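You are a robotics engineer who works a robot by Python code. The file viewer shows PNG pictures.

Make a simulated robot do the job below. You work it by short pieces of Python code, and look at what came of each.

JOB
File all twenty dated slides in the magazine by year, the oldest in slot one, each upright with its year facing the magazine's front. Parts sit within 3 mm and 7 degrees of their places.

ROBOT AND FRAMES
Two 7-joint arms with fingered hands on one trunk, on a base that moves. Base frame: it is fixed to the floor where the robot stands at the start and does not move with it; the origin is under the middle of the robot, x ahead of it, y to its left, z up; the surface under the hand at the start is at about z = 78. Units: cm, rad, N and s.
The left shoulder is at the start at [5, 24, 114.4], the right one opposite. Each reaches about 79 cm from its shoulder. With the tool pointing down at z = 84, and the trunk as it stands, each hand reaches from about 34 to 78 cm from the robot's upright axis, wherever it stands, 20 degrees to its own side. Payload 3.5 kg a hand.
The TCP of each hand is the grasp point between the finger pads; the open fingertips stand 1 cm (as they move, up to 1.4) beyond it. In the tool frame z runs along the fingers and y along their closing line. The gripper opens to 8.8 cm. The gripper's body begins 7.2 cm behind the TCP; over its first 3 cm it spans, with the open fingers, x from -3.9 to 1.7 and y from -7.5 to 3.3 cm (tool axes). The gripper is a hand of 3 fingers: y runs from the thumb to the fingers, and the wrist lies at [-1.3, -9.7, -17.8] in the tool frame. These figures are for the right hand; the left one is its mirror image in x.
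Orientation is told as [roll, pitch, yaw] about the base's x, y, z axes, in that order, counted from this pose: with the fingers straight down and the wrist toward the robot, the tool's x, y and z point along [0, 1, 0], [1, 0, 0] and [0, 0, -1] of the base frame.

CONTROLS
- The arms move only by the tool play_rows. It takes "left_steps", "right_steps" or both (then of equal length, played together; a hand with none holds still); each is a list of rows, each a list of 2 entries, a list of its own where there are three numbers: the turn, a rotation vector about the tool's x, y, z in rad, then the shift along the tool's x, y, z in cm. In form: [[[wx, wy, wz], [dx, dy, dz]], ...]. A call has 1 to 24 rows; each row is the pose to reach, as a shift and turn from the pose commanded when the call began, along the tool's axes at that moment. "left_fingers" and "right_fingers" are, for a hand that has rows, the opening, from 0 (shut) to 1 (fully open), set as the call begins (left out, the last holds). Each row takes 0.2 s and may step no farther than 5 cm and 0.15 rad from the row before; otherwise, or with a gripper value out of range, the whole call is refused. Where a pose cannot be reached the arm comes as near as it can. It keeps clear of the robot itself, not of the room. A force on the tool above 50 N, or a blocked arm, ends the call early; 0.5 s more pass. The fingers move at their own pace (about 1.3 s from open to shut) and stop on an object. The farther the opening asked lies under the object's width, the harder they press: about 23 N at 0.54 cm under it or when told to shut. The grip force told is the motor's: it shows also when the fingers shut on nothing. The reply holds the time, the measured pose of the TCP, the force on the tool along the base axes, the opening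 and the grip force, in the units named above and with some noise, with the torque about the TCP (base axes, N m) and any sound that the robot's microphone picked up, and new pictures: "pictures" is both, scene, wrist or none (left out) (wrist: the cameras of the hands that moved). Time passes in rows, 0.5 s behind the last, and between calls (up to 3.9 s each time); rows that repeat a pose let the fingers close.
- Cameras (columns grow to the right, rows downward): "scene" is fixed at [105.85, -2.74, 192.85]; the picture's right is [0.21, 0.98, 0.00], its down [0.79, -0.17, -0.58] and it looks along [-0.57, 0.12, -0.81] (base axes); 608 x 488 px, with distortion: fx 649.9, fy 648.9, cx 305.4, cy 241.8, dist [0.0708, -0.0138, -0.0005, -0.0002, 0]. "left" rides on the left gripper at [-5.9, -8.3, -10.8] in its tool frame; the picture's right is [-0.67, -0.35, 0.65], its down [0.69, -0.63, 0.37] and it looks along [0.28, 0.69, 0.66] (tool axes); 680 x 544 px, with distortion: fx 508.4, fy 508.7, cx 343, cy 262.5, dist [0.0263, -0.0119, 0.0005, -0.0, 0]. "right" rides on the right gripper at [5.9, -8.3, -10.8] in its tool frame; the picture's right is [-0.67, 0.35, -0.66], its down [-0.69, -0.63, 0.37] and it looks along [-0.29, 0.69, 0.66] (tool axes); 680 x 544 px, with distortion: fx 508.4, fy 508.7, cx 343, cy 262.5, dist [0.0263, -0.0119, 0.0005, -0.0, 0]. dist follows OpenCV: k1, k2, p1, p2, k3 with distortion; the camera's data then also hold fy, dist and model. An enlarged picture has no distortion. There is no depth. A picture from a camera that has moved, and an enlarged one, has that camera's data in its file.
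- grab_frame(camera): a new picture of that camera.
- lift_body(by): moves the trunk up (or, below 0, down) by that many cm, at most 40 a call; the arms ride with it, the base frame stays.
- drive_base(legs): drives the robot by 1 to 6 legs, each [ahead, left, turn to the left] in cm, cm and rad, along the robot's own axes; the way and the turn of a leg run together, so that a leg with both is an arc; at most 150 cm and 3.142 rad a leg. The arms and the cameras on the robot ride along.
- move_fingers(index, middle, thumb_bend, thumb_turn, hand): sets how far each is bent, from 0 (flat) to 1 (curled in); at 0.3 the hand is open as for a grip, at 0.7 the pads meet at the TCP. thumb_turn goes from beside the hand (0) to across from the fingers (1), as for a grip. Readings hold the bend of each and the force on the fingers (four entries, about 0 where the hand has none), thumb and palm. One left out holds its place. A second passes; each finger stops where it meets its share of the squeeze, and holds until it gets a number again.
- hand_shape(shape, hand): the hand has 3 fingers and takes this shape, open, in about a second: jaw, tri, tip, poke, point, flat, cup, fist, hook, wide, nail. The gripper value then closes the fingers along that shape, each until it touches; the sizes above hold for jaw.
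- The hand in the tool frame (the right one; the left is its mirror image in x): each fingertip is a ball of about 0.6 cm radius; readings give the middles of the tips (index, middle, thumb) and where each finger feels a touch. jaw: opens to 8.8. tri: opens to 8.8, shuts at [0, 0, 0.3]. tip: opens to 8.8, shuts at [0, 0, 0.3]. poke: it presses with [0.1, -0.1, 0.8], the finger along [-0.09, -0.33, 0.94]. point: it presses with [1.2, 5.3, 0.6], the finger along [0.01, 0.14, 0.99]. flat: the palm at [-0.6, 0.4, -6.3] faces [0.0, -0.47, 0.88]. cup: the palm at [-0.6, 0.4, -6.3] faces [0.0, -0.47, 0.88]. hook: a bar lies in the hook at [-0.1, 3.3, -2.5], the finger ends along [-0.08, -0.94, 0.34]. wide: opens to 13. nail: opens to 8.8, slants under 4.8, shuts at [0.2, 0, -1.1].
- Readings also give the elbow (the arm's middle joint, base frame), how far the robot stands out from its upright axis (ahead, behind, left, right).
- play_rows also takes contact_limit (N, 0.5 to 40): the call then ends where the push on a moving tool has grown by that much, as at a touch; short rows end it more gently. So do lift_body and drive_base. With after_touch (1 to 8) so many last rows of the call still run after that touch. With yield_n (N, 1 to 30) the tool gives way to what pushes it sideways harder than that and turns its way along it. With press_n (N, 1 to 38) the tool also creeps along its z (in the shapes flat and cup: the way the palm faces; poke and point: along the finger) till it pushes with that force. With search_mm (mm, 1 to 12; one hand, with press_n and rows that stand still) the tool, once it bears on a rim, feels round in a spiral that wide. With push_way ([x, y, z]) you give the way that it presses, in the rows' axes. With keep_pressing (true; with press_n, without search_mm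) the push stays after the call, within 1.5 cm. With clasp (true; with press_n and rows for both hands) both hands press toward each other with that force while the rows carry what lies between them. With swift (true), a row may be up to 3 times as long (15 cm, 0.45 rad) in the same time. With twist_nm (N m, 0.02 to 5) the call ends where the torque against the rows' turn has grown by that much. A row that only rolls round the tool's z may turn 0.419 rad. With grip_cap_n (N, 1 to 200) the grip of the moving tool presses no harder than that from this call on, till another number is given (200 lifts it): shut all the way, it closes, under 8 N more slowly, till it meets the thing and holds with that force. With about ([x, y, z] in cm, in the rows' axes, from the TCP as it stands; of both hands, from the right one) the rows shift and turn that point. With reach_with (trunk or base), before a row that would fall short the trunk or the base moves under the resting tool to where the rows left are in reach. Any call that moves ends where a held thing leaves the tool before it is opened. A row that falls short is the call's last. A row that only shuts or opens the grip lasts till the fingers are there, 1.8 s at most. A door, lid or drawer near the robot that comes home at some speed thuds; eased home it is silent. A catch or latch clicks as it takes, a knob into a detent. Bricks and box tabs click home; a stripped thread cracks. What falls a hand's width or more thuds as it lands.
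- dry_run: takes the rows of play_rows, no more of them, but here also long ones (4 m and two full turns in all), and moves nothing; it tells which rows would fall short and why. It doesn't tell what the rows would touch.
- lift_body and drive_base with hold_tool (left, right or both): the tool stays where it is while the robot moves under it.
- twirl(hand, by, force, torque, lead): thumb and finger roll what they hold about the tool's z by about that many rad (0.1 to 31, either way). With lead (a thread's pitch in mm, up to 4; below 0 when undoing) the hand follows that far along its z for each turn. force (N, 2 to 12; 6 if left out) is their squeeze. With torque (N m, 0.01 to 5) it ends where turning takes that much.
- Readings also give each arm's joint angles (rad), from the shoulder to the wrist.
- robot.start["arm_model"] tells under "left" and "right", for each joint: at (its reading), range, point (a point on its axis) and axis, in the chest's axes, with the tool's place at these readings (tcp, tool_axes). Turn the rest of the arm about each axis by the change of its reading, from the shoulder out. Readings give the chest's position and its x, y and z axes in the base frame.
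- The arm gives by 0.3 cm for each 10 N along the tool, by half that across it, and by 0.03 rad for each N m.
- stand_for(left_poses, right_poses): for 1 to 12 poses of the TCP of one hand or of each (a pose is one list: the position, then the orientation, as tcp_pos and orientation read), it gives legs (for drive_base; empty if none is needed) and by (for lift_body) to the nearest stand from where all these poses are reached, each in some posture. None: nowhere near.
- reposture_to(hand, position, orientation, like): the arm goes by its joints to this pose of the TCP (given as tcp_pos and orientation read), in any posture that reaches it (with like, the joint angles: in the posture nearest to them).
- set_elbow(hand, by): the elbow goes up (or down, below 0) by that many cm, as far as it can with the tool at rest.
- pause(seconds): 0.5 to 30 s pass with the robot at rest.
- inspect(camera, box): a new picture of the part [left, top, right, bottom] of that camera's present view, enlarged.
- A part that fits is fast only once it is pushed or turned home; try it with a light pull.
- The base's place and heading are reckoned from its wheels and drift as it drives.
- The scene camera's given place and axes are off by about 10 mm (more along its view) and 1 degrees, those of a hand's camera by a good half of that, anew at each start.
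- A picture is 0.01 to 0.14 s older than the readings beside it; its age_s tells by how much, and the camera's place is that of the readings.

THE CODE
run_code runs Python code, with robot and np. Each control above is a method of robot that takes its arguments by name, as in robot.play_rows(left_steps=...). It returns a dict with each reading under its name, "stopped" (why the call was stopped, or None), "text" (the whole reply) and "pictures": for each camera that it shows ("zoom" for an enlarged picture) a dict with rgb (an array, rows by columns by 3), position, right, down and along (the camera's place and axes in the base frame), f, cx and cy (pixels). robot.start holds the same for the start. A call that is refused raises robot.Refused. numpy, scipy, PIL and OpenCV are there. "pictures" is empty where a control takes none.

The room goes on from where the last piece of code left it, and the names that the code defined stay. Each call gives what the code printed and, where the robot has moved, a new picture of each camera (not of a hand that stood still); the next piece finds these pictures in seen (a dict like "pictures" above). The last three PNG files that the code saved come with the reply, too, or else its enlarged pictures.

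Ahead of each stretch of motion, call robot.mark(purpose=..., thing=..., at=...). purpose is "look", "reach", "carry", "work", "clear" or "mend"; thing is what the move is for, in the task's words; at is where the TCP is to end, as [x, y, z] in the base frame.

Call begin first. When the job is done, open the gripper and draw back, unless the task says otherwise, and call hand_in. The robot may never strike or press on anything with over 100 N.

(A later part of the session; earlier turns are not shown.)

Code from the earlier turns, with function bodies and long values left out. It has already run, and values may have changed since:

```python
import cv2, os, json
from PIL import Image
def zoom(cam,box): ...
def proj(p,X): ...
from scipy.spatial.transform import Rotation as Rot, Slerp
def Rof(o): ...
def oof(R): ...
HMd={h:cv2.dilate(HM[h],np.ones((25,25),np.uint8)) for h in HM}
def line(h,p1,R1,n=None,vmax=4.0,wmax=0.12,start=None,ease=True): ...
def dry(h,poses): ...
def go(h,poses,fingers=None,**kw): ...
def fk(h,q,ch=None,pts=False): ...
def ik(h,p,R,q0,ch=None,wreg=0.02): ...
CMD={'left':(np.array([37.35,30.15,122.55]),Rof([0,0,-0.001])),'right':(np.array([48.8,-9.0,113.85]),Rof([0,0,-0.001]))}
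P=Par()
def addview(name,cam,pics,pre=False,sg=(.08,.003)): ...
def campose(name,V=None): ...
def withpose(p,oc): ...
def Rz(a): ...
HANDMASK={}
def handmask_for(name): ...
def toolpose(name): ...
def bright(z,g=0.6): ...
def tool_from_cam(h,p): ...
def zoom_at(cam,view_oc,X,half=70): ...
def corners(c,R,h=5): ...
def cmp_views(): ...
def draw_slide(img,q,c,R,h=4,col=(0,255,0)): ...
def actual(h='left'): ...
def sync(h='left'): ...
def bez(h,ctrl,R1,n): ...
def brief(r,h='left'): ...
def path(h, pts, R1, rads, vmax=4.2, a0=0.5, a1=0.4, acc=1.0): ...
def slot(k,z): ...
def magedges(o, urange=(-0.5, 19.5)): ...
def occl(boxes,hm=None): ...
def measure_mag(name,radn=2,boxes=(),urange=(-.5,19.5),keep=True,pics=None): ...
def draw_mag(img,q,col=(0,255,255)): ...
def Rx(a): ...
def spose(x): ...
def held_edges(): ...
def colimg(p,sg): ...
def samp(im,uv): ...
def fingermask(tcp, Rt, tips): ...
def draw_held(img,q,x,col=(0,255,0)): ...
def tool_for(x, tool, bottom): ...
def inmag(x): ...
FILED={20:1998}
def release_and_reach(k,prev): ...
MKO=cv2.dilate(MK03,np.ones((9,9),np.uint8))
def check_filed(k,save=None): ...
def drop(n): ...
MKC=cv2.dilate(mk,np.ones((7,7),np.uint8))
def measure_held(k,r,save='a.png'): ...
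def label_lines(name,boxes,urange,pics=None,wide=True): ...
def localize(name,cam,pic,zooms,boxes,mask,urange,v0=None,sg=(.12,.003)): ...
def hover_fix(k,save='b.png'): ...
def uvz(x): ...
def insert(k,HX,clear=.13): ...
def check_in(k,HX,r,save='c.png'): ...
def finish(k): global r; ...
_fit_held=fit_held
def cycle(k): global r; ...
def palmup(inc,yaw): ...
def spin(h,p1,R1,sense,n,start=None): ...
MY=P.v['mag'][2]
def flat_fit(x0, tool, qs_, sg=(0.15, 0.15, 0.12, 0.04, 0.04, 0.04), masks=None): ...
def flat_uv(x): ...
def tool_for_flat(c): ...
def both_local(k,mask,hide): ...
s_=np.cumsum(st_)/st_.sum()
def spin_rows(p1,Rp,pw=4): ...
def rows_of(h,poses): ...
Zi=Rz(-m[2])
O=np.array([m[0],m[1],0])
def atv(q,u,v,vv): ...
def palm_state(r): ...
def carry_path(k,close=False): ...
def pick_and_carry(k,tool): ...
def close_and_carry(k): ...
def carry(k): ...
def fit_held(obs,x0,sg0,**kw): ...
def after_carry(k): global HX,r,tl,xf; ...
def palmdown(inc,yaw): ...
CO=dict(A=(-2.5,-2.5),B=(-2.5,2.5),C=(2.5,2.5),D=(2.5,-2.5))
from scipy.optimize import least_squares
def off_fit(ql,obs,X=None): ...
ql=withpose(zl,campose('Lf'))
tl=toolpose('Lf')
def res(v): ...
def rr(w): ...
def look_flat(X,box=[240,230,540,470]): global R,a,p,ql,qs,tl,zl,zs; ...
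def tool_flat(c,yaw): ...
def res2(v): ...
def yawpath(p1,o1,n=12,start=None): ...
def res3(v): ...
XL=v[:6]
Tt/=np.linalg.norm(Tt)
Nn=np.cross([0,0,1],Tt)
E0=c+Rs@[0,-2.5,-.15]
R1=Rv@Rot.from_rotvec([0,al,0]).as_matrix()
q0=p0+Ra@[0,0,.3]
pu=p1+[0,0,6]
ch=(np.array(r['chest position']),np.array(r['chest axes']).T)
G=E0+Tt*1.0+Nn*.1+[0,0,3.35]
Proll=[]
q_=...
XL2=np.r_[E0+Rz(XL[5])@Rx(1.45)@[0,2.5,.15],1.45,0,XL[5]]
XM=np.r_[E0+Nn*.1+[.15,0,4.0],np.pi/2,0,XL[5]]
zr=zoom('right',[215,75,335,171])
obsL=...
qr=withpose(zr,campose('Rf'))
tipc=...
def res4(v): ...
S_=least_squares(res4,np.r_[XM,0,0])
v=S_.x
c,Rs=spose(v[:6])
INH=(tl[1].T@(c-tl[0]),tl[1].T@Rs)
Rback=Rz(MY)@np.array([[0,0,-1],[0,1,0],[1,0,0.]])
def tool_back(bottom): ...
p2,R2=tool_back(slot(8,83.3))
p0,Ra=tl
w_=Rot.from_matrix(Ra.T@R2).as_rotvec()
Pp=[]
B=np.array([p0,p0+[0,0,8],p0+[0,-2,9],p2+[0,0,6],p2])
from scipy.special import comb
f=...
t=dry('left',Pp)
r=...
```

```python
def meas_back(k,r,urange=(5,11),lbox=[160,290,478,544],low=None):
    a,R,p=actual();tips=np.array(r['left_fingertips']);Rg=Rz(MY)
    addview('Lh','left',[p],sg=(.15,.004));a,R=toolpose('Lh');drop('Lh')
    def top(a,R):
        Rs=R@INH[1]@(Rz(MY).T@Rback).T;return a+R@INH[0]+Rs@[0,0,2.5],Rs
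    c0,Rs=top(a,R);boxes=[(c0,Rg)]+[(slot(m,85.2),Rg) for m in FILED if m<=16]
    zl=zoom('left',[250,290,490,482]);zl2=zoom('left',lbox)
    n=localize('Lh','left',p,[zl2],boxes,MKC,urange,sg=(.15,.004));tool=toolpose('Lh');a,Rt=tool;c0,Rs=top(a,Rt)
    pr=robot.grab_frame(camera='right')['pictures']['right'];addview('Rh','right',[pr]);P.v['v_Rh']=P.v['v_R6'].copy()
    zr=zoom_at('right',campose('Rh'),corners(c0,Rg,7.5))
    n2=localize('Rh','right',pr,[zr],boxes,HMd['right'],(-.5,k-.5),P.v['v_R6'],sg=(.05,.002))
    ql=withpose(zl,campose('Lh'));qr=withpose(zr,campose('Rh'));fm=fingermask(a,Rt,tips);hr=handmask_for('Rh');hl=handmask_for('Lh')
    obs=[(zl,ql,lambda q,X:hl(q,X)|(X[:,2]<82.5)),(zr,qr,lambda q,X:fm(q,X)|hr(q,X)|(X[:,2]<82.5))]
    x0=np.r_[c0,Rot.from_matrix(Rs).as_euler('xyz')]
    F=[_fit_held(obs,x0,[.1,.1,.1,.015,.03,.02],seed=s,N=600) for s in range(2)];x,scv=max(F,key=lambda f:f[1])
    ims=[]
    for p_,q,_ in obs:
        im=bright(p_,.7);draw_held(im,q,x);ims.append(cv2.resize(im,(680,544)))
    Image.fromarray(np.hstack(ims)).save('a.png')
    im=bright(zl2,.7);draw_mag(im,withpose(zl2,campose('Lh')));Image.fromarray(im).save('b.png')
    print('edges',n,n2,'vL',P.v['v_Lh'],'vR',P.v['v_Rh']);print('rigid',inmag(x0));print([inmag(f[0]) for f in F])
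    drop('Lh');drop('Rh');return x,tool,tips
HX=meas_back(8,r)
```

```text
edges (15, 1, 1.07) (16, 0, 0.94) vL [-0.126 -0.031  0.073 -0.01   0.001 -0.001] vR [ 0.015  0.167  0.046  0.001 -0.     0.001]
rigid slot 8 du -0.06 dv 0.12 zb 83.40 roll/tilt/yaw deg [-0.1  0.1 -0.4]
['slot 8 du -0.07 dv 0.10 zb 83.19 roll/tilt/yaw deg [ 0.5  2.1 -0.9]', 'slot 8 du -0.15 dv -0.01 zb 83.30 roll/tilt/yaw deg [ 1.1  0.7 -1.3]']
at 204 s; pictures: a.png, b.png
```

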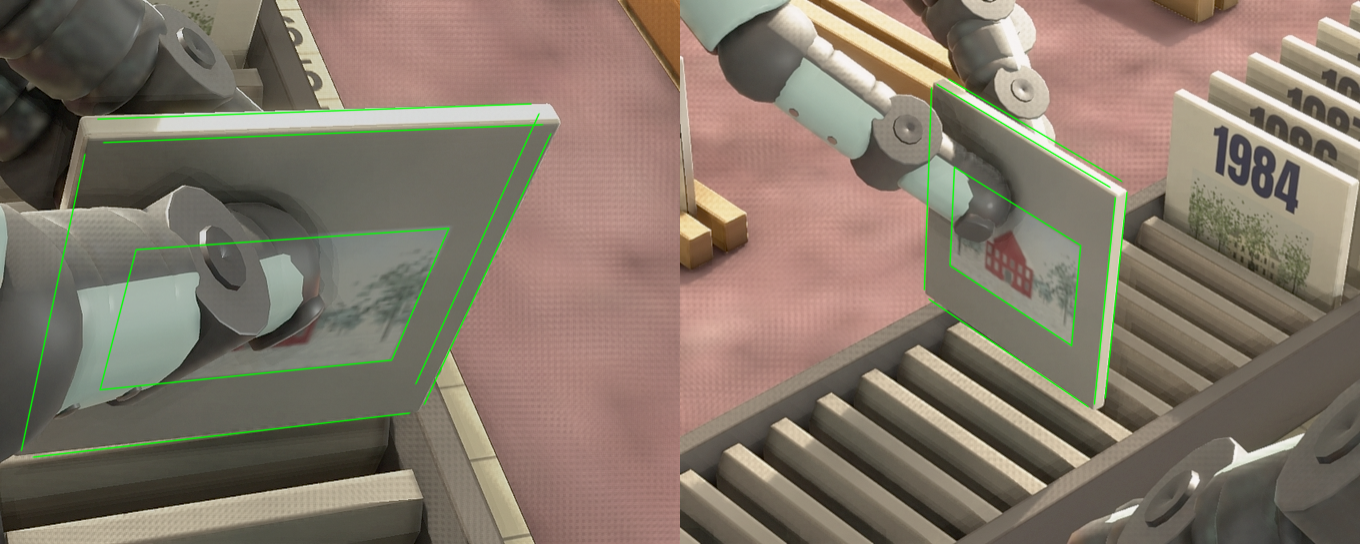

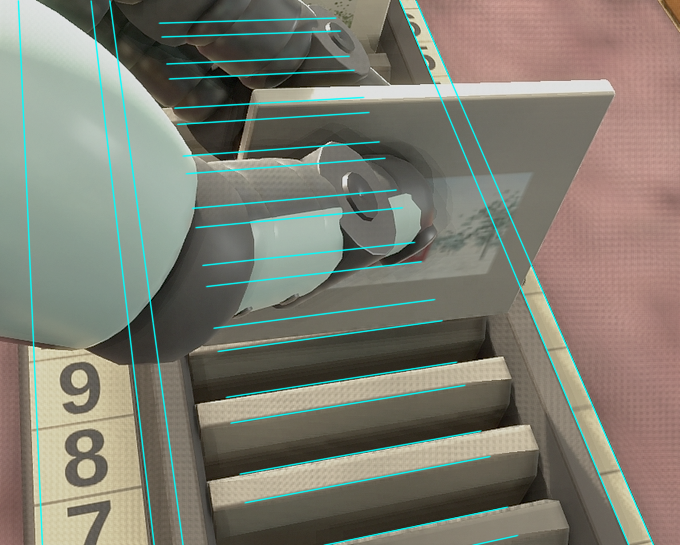

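```python
x,tool,tips=HX;CMD['left']=tool;p0,Ra=tool
pa=p0+Rz(MY)@[.08,-.08,-.7];pb=pa+[0,0,-1.95]
Pp=line('left',pa,Ra,n=2,ease=False);Pp+=line('left',pb,Ra,n=4,start=Pp[-1],ease=False)
robot.mark(purpose='mend',thing='slide 1982 into slot 8 for a regrip',at=pb.tolist())
r=go('left',Pp,contact_limit=2.5);brief(r)
HX2=meas_back(8,r,urange=(4,9))
```

```text
{'stopped': None, 't': 205.7, 'tcp_pos': [43.51, -5.75, 84.2], 'orientation': [-1.002, -0.007, 0.234], 'contact_force': [-0.9, 1.3, 0.0], 'gripper_width': 0.01, 'gripper_force': 9.7, 'finger forces': [6.4, 2.4, 0.1, 0.0, 8.9, 0.0], 'fingertips': [[-0.4, 0.34, 0.28], [1.05, 0.55, 0.2], [0.0, -0.59, 0.2]], 'elbow': [9.52, 26.14, 98.89]}
   > left joints allow a turn about the tool's z of: [5.061, -1.745]
edges (6, 2, 0.29) (16, 0, 0.59) vL [-0.033 -0.005 -0.023 -0.    -0.002  0.001] vR [ 0.012  0.167  0.056  0.001 -0.     0.001]
rigid slot 8 du 0.09 dv 0.04 zb 80.49 roll/tilt/yaw deg [ 0.5 -0.1 -0.3]
['slot 8 du -0.00 dv -0.05 zb 80.51 roll/tilt/yaw deg [ 2.4  1.2 -1.2]', 'slot 8 du -0.01 dv -0.05 zb 80.51 roll/tilt/yaw deg [ 2.4  1.3 -1.2]']
at 206 s; pictures: scene, left, a.png, b.png
```

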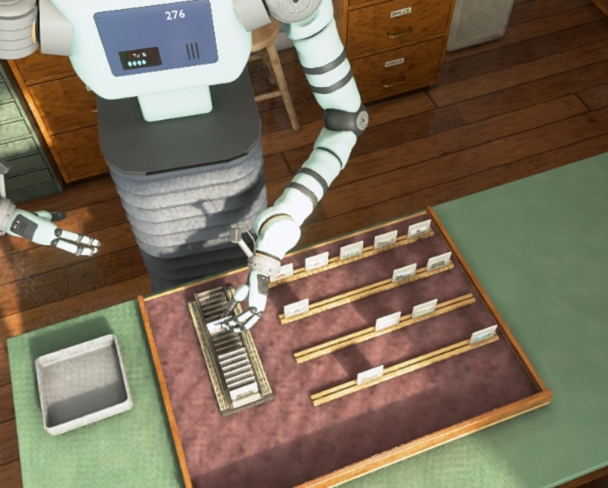

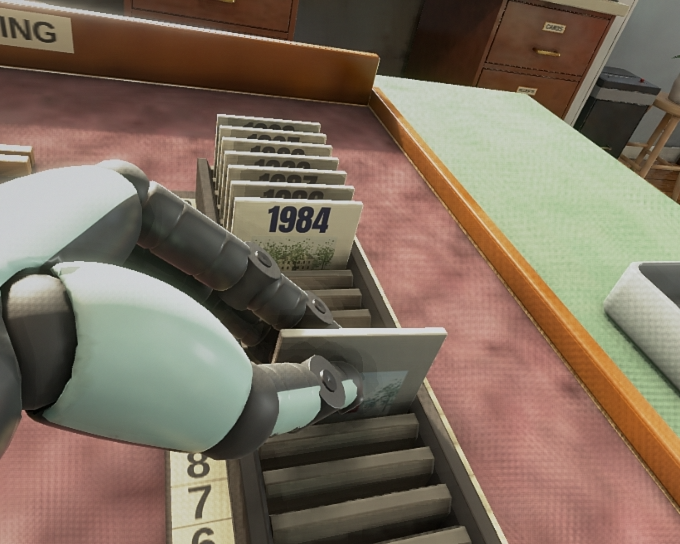

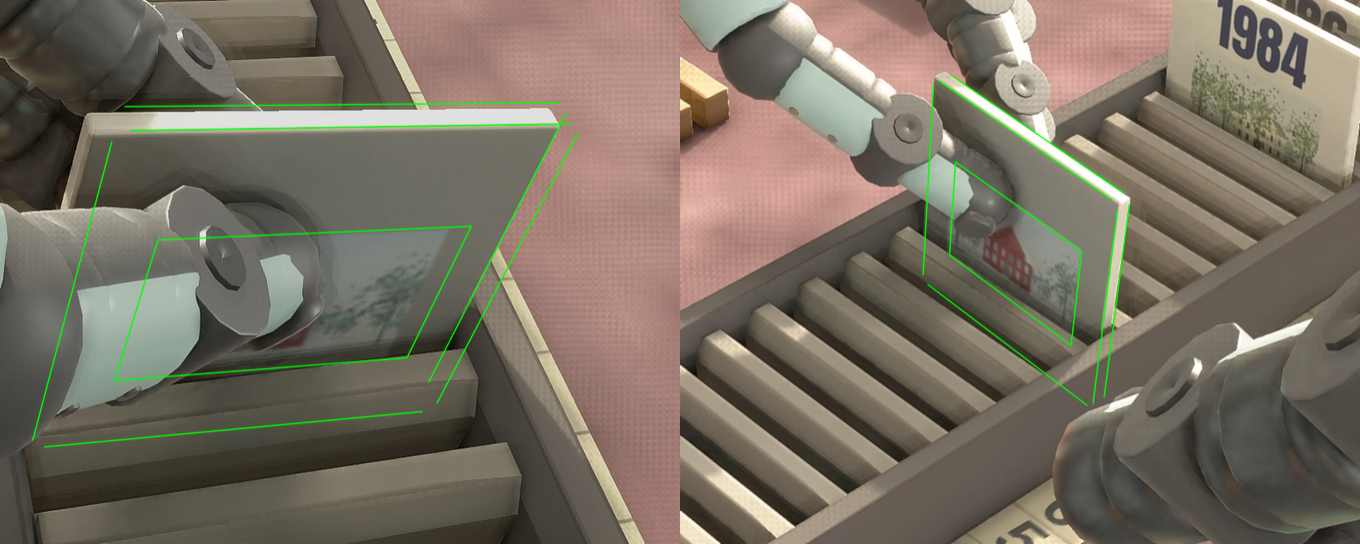

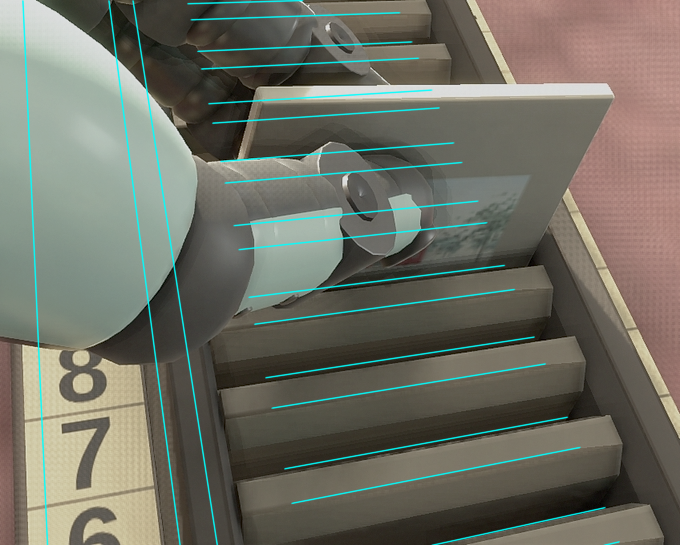

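```python
CMD['left']=HX2[1];p0,Ra=CMD['left'];o0=np.array(oof(Ra));o1=np.array([0,0,MY-np.pi])
hov=slot(8,87.4)+Rz(MY)@[-.1,0,0]
Pp=[(p0,Ra)];N=27
for i in range(1,N+1):
    fr=np.clip(i/16,0,1);fr=fr*fr*(3-2*fr)*.4+fr*.6
    fy=np.interp(i,[3,4,5,25,26,27],[0,.015,.045,.945,.985,1])
    z=np.interp(i,[0,1,2,3,4,5,7,20,27],[p0[2],p0[2]+.6,p0[2]+1.7,p0[2]+2.9,p0[2]+3.7,p0[2]+4.1,88.5,88.5,87.4])
    xy=p0[:2]+(hov-p0)[:2]*np.clip((i-3)/18,0,1)
    Pp.append((np.r_[xy,z],Rof([o0[0]*(1-fr),o0[1]*(1-fr),o0[2]+(o1[2]-o0[2])*fy])))
print([round(np.linalg.norm(Rot.from_matrix(A[1].T@B[1]).as_rotvec()),3) for A,B in zip(Pp,Pp[1:])])
print(dry('left',Pp[2::2]+[Pp[-1],(hov-[0,0,2.6],Pp[-1][1])]))
rw=np.array(rows_of('left',Pp[:24]));print(np.linalg.norm(np.diff(rw[:,0],axis=0),axis=1).round(3))
```

```text
[np.float64(0.042), np.float64(0.05), np.float64(0.057), np.float64(0.079), np.float64(0.118), np.float64(0.162), np.float64(0.163), np.float64(0.163), np.float64(0.163), np.float64(0.163), np.float64(0.162), np.float64(0.16), np.float64(0.158), np.float64(0.156), np.float64(0.154), np.float64(0.151), np.float64(0.145), np.float64(0.145), np.float64(0.145), np.float64(0.145), np.float64(0.145), np.float64(0.145), np.float64(0.145), np.float64(0.145), np.float64(0.145), np.float64(0.129), np.float64(0.048)]
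every row is in reach
left fingertips at the last pose, as now bent (base frame): [[43.1, -6.3, 84.7], [43.1, -7.7, 84.7], [44.1, -6.5, 84.8]]
[0.042 0.05  0.057 0.079 0.118 0.162 0.163 0.163 0.164 0.163 0.163 0.162 0.16  0.159 0.158 0.157 0.155 0.155 0.156 0.157 0.158 0.16  0.161]
at 206 s; pictures: scene
```

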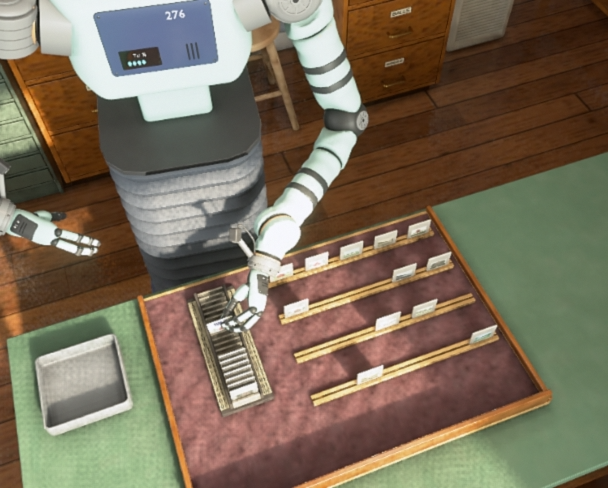

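```python
Pp=[(p0,Ra)];N=31
for i in range(1,N+1):
    fr=np.clip(i/20,0,1);fr=fr*fr*(3-2*fr)*.3+fr*.7
    fy=np.interp(i,[3,4,5,29,30,31],[0,.013,.04,.955,.988,1])
    z=np.interp(i,[0,1,2,3,4,5,7,24,31],[p0[2],p0[2]+.6,p0[2]+1.7,p0[2]+2.9,p0[2]+3.7,p0[2]+4.1,88.5,88.5,87.4])
    xy=p0[:2]+(hov-p0)[:2]*np.clip((i-3)/18,0,1)
    Pp.append((np.r_[xy,z],Rof([o0[0]*(1-fr),o0[1]*(1-fr),o0[2]+(o1[2]-o0[2])*fy])))
print(max(np.linalg.norm(Rot.from_matrix(A[1].T@B[1]).as_rotvec()) for A,B in zip(Pp,Pp[1:])))
robot.mark(purpose='mend',thing='slide 1982: regrip with the thumb on its year side',at=slot(8,84.8).tolist())
r=go('left',Pp[:20],fingers=0.3)
if not r['stopped']: r=go('left',Pp[20:])
brief(r);print(r['left_joint angles'])
a,R,p=actual();print(a,oof(R))
x=check_filed(8,'b.png');print(inmag(x),Zi@(x[:3]-O))
```

```text
0.1356746856753593
{'stopped': None, 't': 214.0, 'tcp_pos': [43.55, -6.62, 87.52], 'orientation': [0.008, -0.002, -2.997], 'contact_force': [0.6, 0.7, -1.3], 'gripper_width': 2.55, 'gripper_force': 0.0, 'finger forces': [0.1, 0.0, 0.0, 0.0, 0.0, 0.0], 'fingertips': [[-0.45, 1.92, 0.4], [0.99, 1.94, 0.3], [0.02, -1.99, 0.17]], 'elbow': [32.65, 11.18, 116.14]}
   > left joints allow a turn about the tool's z of: [2.269, -1.571]
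[1.232, 0.117, -1.388, 0.668, 2.524, -1.972, -1.634]
[43.509 -6.544 87.558] [ 0.011 -0.001 -2.999]
slot 8 du 0.02 dv 0.02 zb 80.20 roll/tilt/yaw deg [ 0.2 -0.3 -0.5] [ 8.415  0.002 85.199]
at 214 s; pictures: scene, left, b.png
```

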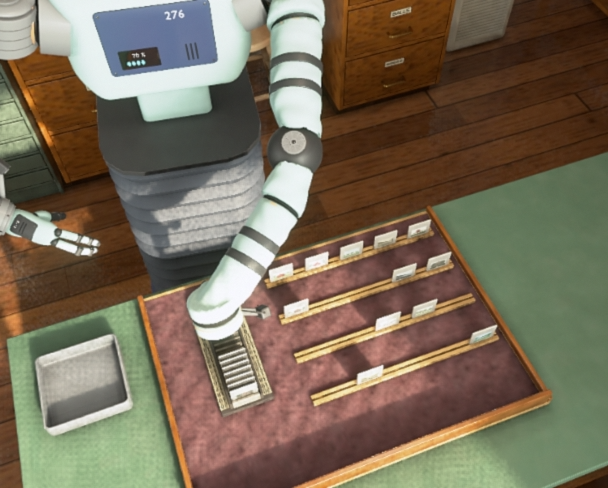

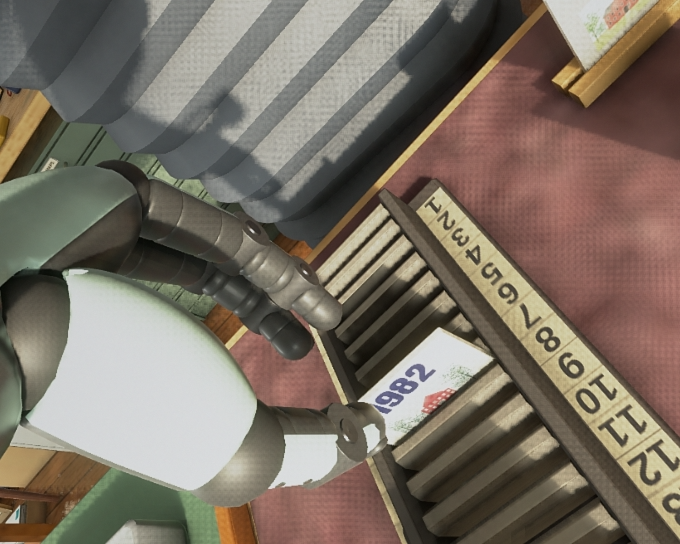

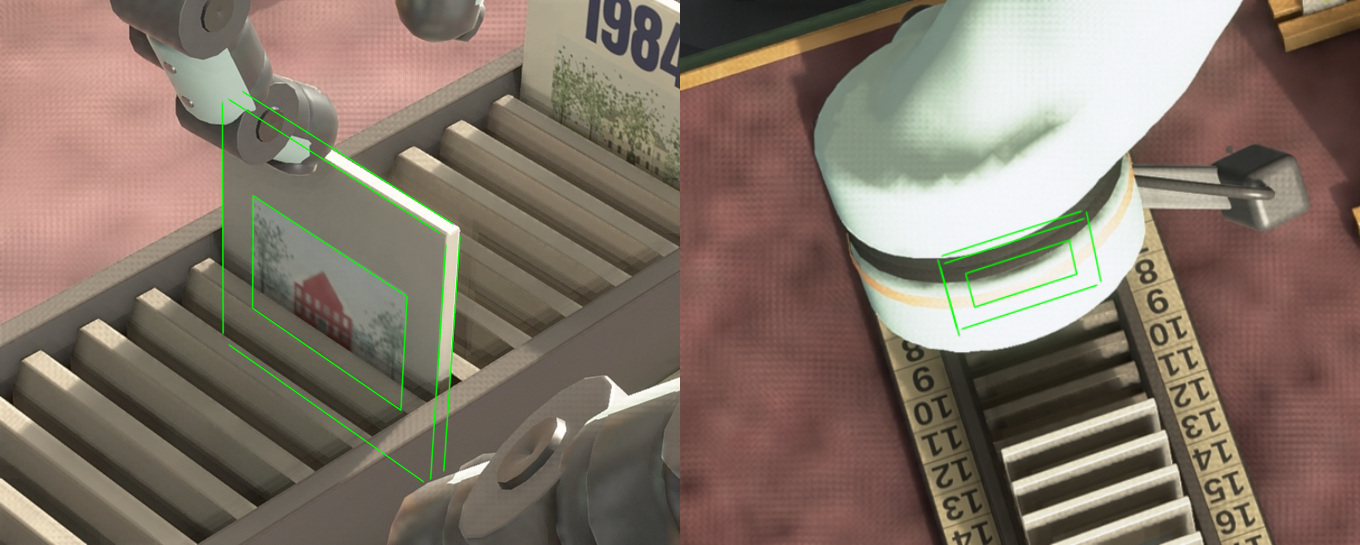

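```python
def fix_rev(c,save='b.png'):
    a,R,p=actual();addview('La','left',[p],sg=(.06,.003));HANDMASK['La']=MKO
    zl=zoom('left',[300,270,560,478]);hm=handmask_for('La');ql=withpose(zl,campose('La'));tool=toolpose('La')
    x0=np.r_[c,0,0,MY+np.pi]
    F=[_fit_held([(zl,ql,lambda q,X:hm(q,X)|(X[:,2]<82.9))],x0,[.17,.17,.15,.006,.006,.006],seed=s,N=600) for s in range(3)];x,scv=max(F,key=lambda f:f[1]);d=c-x[:3]
    im=bright(zl,.9);draw_held(im,ql,x);Image.fromarray(im).save(save);drop('La')
    print('d',d,[(c-f[0][:3]).round(2).tolist() for f in F],'tcp-slide',Rz(MY+np.pi).T@(tool[0]+d-c));return (tool[0]+d,tool[1])
c8=slot(8,85.2);tool=fix_rev(c8)
```

```text
d [-0.02  -0.167  0.034] [[-0.02, -0.17, 0.03], [-0.02, -0.17, 0.03], [-0.02, -0.16, 0.04]] tcp-slide [0.072 0.199 2.392]
at 214 s; pictures: b.png
```

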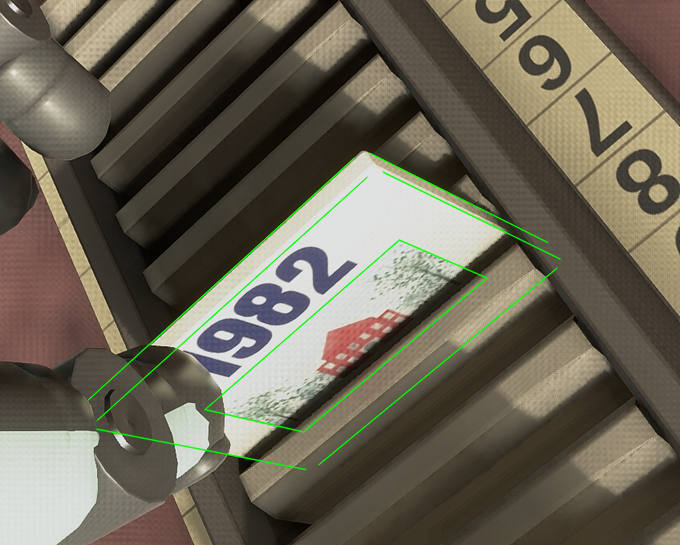

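```python
CMD['left']=tool;Rrev=Rof([0,0,MY-np.pi]);g=c8+Rz(MY+np.pi)@[.1,0,-.4]
r=go('left',line('left',g,Rrev,n=4));brief(r)
tl=fix_rev(c8);d=Rz(MY+np.pi).T@(tl[0]-c8)
if not r['stopped'] and -.6<d[2]<-.2 and -.05<d[0]<.3:
    r=go('left',[CMD['left']]*2,fingers=0.0,grip_cap_n=10);brief(r);print(r.get('left_touch'))
    zl=zoom('left',[285,290,565,514]);Image.fromarray(bright(zl,.9)).save('a.png')
```

```text
{'stopped': None, 't': 215.3, 'tcp_pos': [43.36, -6.53, 84.73], 'orientation': [0.0, 0.0, -2.998], 'contact_force': [0.0, -0.6, 0.3], 'gripper_width': 2.55, 'gripper_force': 0.0, 'finger forces': [0.1, 0.1, 0.0, 0.1, 0.0, 0.0], 'fingertips': [[-0.45, 1.92, 0.4], [0.99, 1.94, 0.3], [0.02, -1.99, 0.17]], 'elbow': [31.7, 8.42, 114.97]}
   > left joints allow a turn about the tool's z of: [0.175, -1.571]
d [ 0.167  0.033 -0.046] [[0.17, 0.04, -0.04], [0.17, 0.04, -0.04], [0.17, 0.03, -0.05]] tcp-slide [-0.086 -0.112 -0.495]
at 215 s; pictures: scene, left, b.png
```

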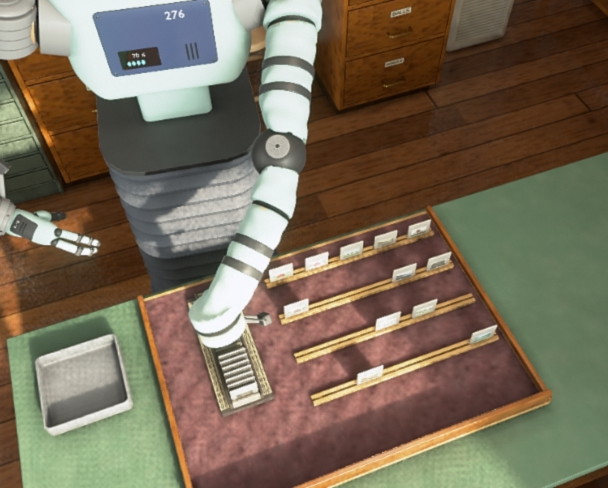

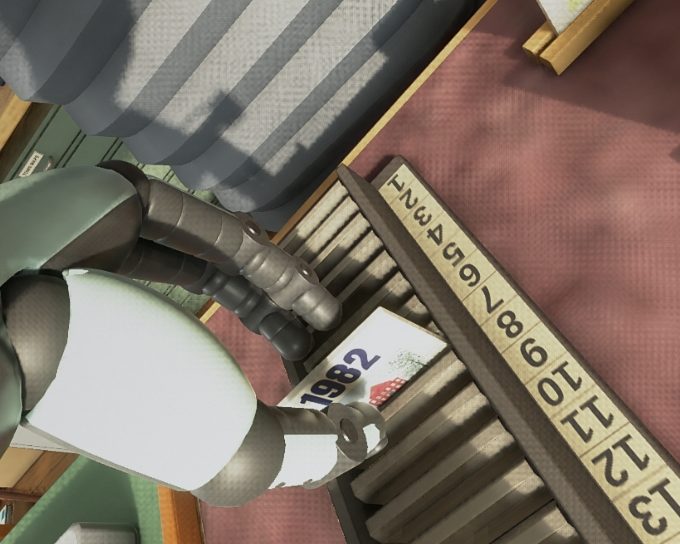

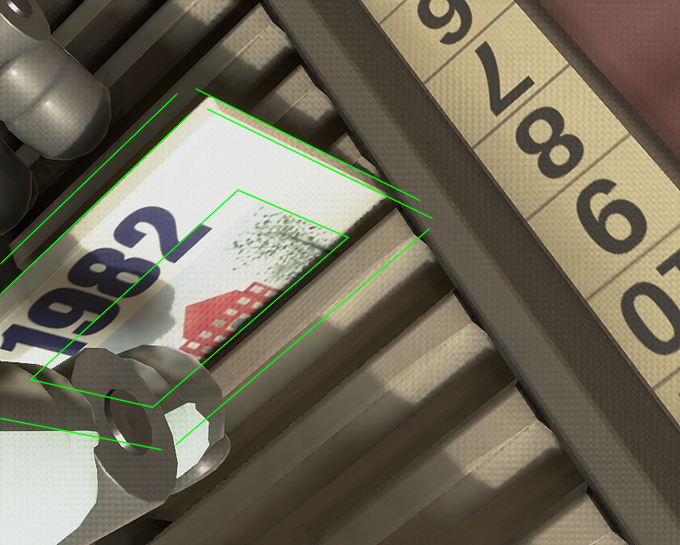

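```python
def fix_rev(c,d0=np.zeros(3),sg=.17,save='b.png'):
    a,R,p=actual();addview('La','left',[p],sg=(.06,.003));HANDMASK['La']=MKO
    zl=zoom('left',[270,280,530,488]);hm=handmask_for('La');ql=withpose(zl,campose('La'));tool=toolpose('La')
    x0=np.r_[c-d0,0,0,MY+np.pi]
    F=[_fit_held([(zl,ql,lambda q,X:hm(q,X)|(X[:,2]<82.9))],x0,[sg,sg,sg,.006,.006,.006],seed=s,N=600) for s in range(3)];x,scv=max(F,key=lambda f:f[1]);d=c-x[:3]
    im=bright(zl,.9);draw_held(im,ql,x);Image.fromarray(im).save(save);drop('La')
    print('d',d,[((c-f[0][:3]).round(2).tolist(),round(f[1])) for f in F],'tcp-slide',Rz(MY+np.pi).T@(tool[0]+d-c));return (tool[0]+d,tool[1])
tl=fix_rev(c8,np.array([-.04,-.15,.03]),.06)
```

```text
d [-0.047 -0.113  0.051] [([-0.05, -0.11, 0.05], 160), ([-0.05, -0.11, 0.05], 160), ([-0.05, -0.11, 0.05], 160)] tcp-slide [ 0.147  0.001 -0.398]
at 215 s; pictures: b.png
```

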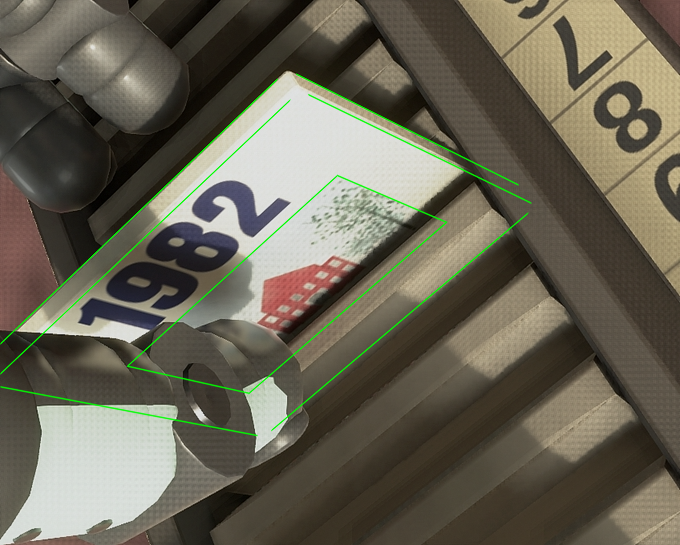

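```python
CMD['left']=(tl[0],Rrev)
r=go('left',[CMD['left']]*2,fingers=0.0,grip_cap_n=10);brief(r);print(r.get('left_touch'))
Image.fromarray(bright(zoom('left',[285,290,565,514]),.9)).save('a.png')
f=r['left_finger forces']
if not r['stopped'] and min(f[0],f[1])>.8 and f[4]>3:
    p0,Ra=CMD['left'];robot.mark(purpose='carry',thing='slide 1982 to slot 13',at=slot(13,86.3).tolist())
    r=go('left',line('left',p0+[0,0,1.5],Ra,n=4));brief(r);print(r.get('left_touch'))
    Image.fromarray(bright(zoom('left',[285,290,565,514]),.9)).save('b.png')
    Image.fromarray(bright(zoom('right',[280,120,420,232]),.8)).save('c.png')
```

```text
{'stopped': None, 't': 216.9, 'tcp_pos': [43.37, -6.52, 84.73], 'orientation': [0.0, 0.0, -2.998], 'contact_force': [0.0, -0.9, 1.0], 'gripper_width': 0.22, 'gripper_force': 9.3, 'finger forces': [5.6, 2.6, 0.0, 0.0, 8.1, 0.0], 'fingertips': [[-0.52, 0.35, 0.34], [0.87, 0.47, 0.18], [0.0, -0.7, 0.16]], 'elbow': [31.7, 8.42, 114.97]}
   > left joints allow a turn about the tool's z of: [0.175, -1.571]
[[-0.5, -0.03, 0.25], [0.99, 0.1, 0.26], [0.03, -0.37, 0.19]]
STOPPED stopped in row 4 (left hand): the held thing left the tool; the commanded pose is now the measured one
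{'stopped': 'stopped in row 4 (left hand): the held thing left the tool; the commanded pose is now the measured one', 't': 218.4, 'tcp_pos': [43.43, -6.32, 86.38], 'orientation': [-0.003, 0.0, -2.989], 'contact_force': [-0.1, -0.3, 0.5], 'gripper_width': 0.13, 'gripper_force': 9.9, 'finger forces': [0.1, 0.0, 0.0, 0.0, 0.0, 0.1], 'fingertips': [[-0.52, 0.23, 0.32], [0.92, 0.39, 0.12], [0.02, -0.41, 0.11]], 'elbow': [32.33, 10.27, 115.44]}
   > left joints allow a turn about the tool's z of: [2.269, -1.571]
   > stopped in row 4 (left hand): the held thing left the tool; the commanded pose is now the measured one
None
at 218 s; pictures: scene, left, a.png, b.png, c.png
```

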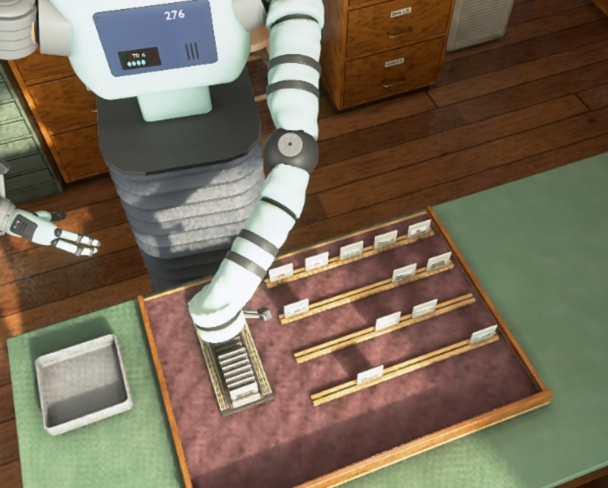

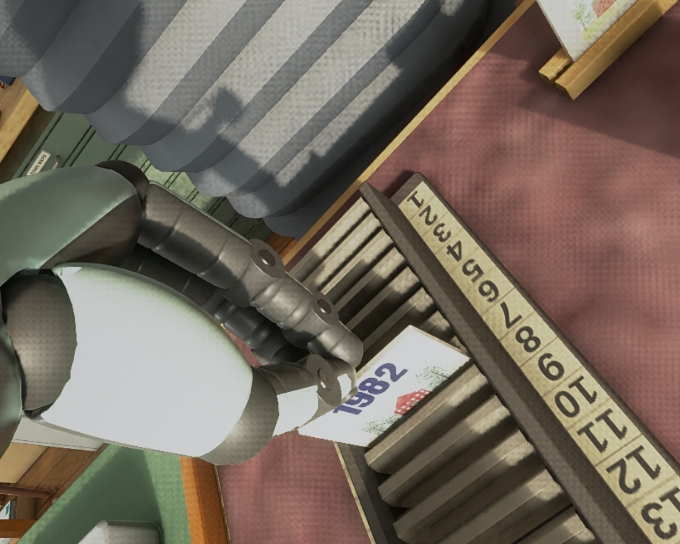

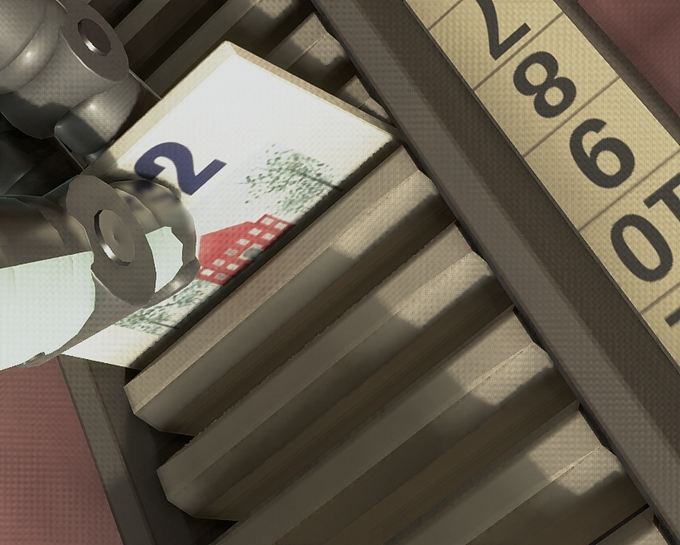

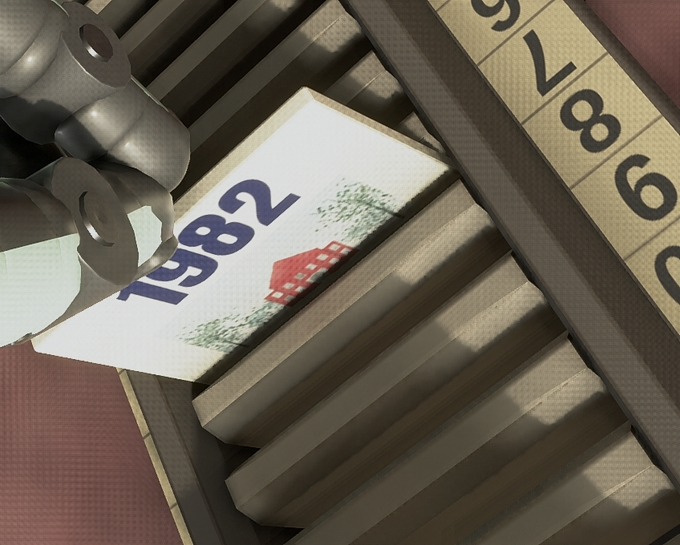

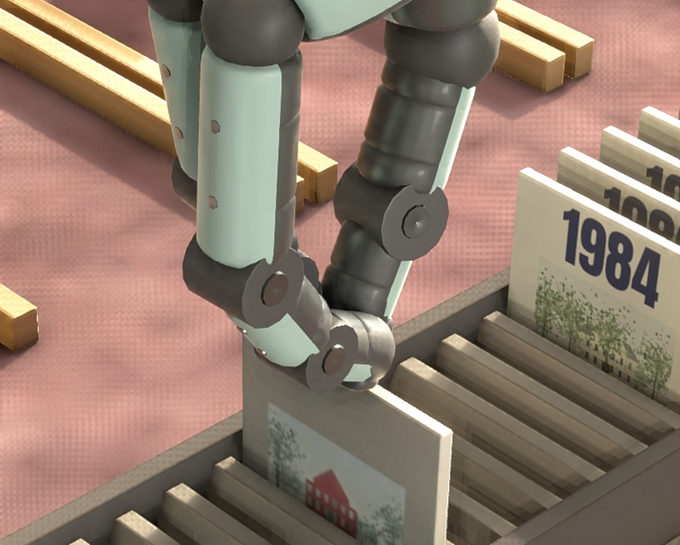

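```python
a,R,p=actual();CMD['left']=(a+[-.047,-.113,.051],R);p0,Ra=CMD['left']
g=c8+Rz(MY+np.pi)@[.12,0,-1.3]
robot.mark(purpose='mend',thing='slide 1982: deeper grip in slot 8',at=g.tolist())
Pp=[(p0+[0,0,.1],Ra)]*2;Pp+=line('left',g,Rrev,n=4,start=Pp[-1])
print(dry('left',Pp)[:200])
r=go('left',Pp,fingers=0.3,contact_limit=3);brief(r)
tl=fix_rev(c8,np.array([-.047,-.113,.051]),.08)
```

```text
every row is in reach
left fingertips at the last pose, as now bent (base frame): [[43.3, -6.0, 83.5], [43.4, -7.4, 83.7], [43.9, -6.4, 83.7]]
{'stopped': None, 't': 221.2, 'tcp_pos': [43.62, -6.37, 83.81], 'orientation': [-0.003, 0.005, -2.996], 'contact_force': [-0.5, -1.2, -0.5], 'gripper_width': 2.56, 'gripper_force': 0.0, 'finger forces': [0.1, 0.1, 0.1, 0.0, 0.0, 0.0], 'fingertips': [[-0.5, 1.86, 0.3], [0.98, 1.83, 0.22], [-0.05, -1.96, 0.33]], 'elbow': [30.22, 5.6, 114.75]}
   > left joints allow a turn about the tool's z of: [0.0, -1.571]
d [ 0.081 -0.079 -0.046] [([0.09, -0.07, -0.04], 101), ([0.07, -0.09, -0.06], 101), ([0.08, -0.08, -0.05], 101)] tcp-slide [-0.078  0.069 -1.412]
at 221 s; pictures: scene, left, b.png
```

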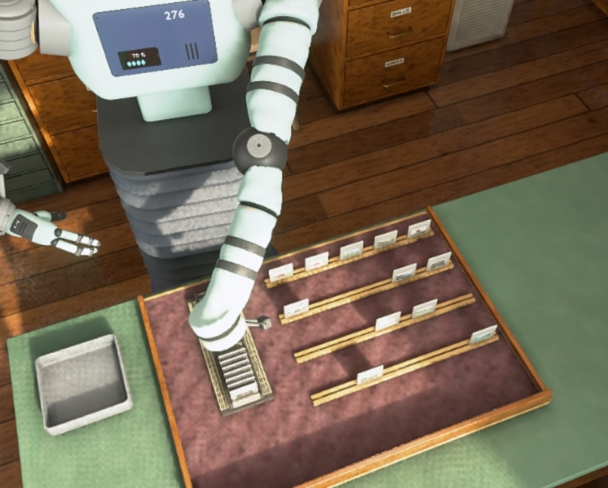

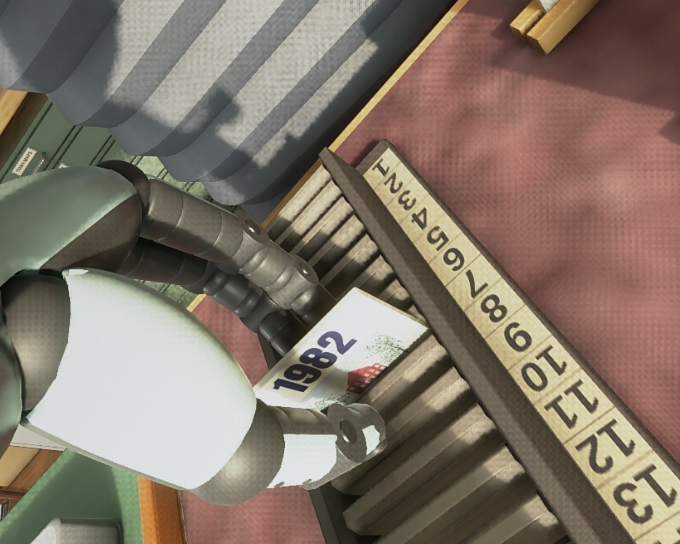

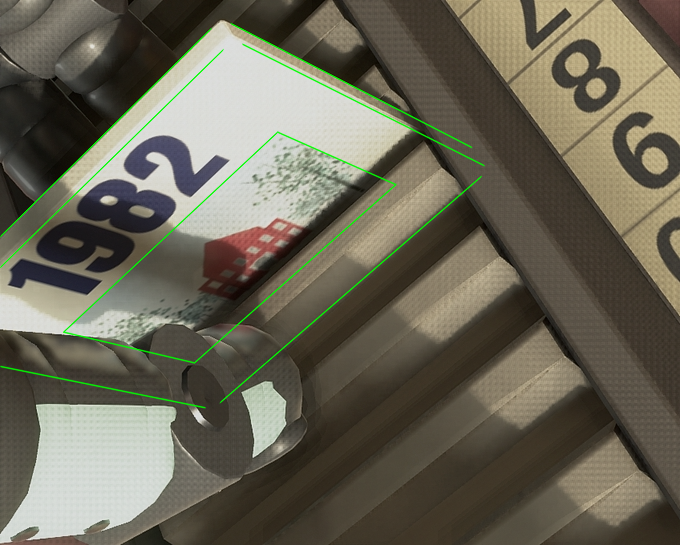

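```python
CMD['left']=(tl[0],Rrev)
r=go('left',[CMD['left']]*3,fingers=0.0,grip_cap_n=10);brief(r);print(r.get('left_touch'));print([l for l in r['text'].split('\n') if 'mean' in l])
z1=zoom('left',[270,250,530,458]);Image.fromarray(bright(z1,.9)).save('a.png');a1=actual()[0]
f=r['left_finger forces']
if not r['stopped'] and min(f[0],f[1])>.8 and f[4]>3:
    p0,Ra=CMD['left'];Pp=line('left',p0+[0,0,.6],Ra,n=2,ease=False);Pp+=[Pp[-1]]*3
    r=go('left',Pp,contact_limit=4);brief(r);print(r.get('left_touch'));print([l for l in r['text'].split('\n') if 'mean' in l])
    z2=zoom('left',[270,250,530,458]);Image.fromarray(bright(z2,.9)).save('b.png');print(actual()[0]-a1)
```

```text
{'stopped': None, 't': 223.4, 'tcp_pos': [43.57, -6.38, 83.81], 'orientation': [-0.003, 0.005, -2.995], 'contact_force': [-0.4, 0.1, 0.0], 'gripper_width': 0.0, 'gripper_force': 10.0, 'finger forces': [9.5, 1.2, 0.0, 0.0, 9.8, 0.1], 'fingertips': [[-0.39, 0.31, 0.42], [0.94, 0.43, 0.14], [0.0, -0.78, 0.33]], 'elbow': [30.22, 5.6, 114.75]}
   > left joints allow a turn about the tool's z of: [0.0, -1.571]
[[-0.37, -0.01, 0.39], [0.83, -0.01, 0.2], [0.09, -0.31, 0.28]]
['left_mean force: [-0.27, -0.02, 0.09]', 'right_mean force: [0.11, 0.1, 0.04]']
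{'stopped': None, 't': 224.6, 'tcp_pos': [43.54, -6.47, 84.49], 'orientation': [-0.001, 0.005, -2.996], 'contact_force': [-0.9, -0.7, 0.7], 'gripper_width': 0.0, 'gripper_force': 10.2, 'finger forces': [9.2, 1.2, 0.0, 0.0, 9.8, 0.1], 'fingertips': [[-0.39, 0.31, 0.42], [1.01, 0.48, 0.34], [-0.06, -0.73, 0.22]], 'elbow': [30.9, 7.55, 114.5]}
   > left joints allow a turn about the tool's z of: [0.0, -1.571]
[[-0.4, 0.0, 0.45], [0.99, 0.06, 0.27], [-0.02, -0.37, 0.15]]
['left_mean force: [-0.87, -0.01, -0.04]', 'right_mean force: [0.02, 0.27, -0.13]']
[0.063 0.015 0.612]
at 225 s; pictures: scene, left, a.png, b.png
```

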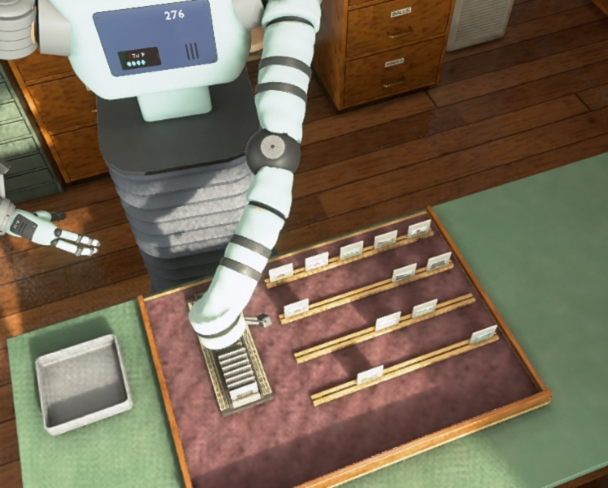

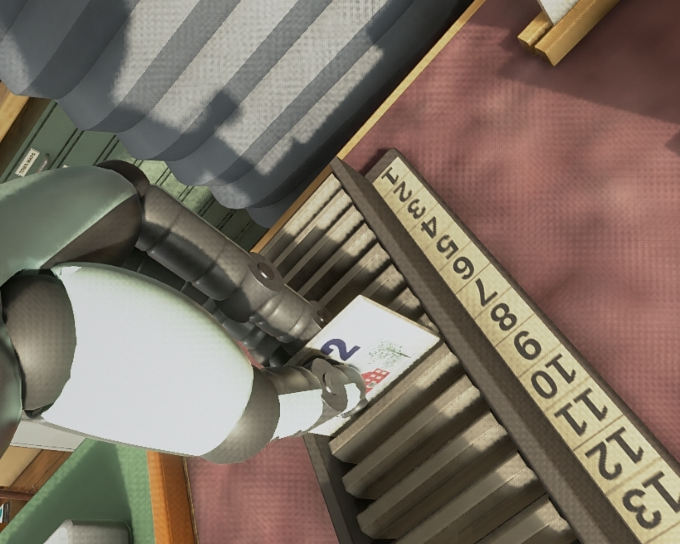

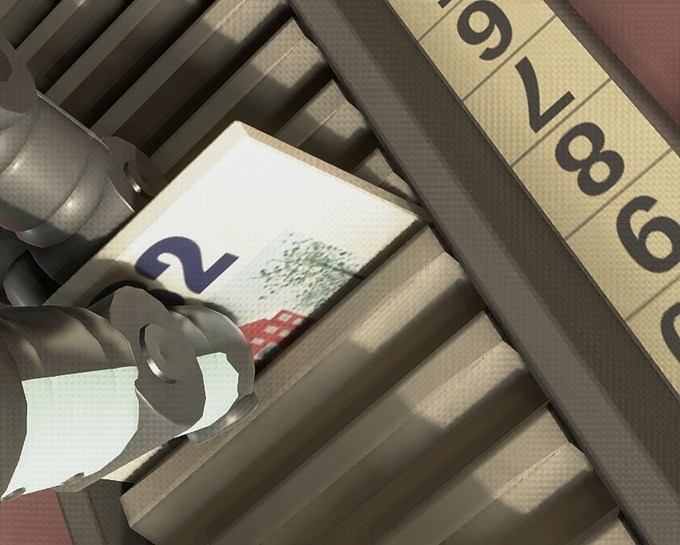

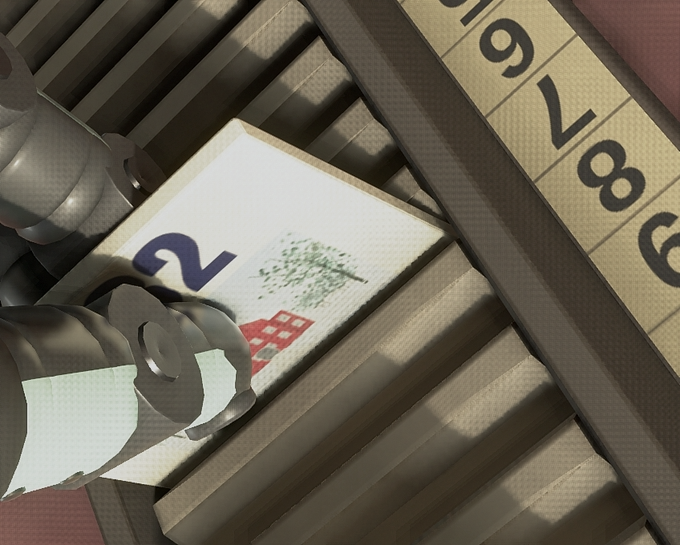

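```python
p0,Ra=CMD['left'];Pp=[(p0+[-.08,0,.3],Ra)];Pp+=line('left',p0+[-.12,0,2.5],Ra,n=5,start=Pp[-1],ease=False)
r=go('left',Pp,contact_limit=4);brief(r);print(r.get('left_touch'))
z3=zoom('left',[270,250,530,458]);Image.fromarray(bright(z3,.9)).save('a.png')
Image.fromarray(bright(zoom('right',[280,120,420,232]),.8)).save('c.png')
```

```text
{'stopped': None, 't': 226.2, 'tcp_pos': [43.34, -6.57, 86.96], 'orientation': [-0.001, 0.006, -2.996], 'contact_force': [0.0, 0.0, 0.2], 'gripper_width': 0.0, 'gripper_force': 10.3, 'finger forces': [7.7, 2.2, 0.1, 0.1, 10.0, 0.1], 'fingertips': [[-0.39, 0.31, 0.42], [1.02, 0.58, 0.31], [0.07, -0.73, 0.2]], 'elbow': [32.04, 11.13, 115.4]}
   > left joints allow a turn about the tool's z of: [2.269, -1.571]
[[-0.36, -0.08, 0.28], [1.06, 0.1, 0.31], [-0.05, -0.26, 0.18]]
at 226 s; pictures: scene, left, a.png, c.png
```

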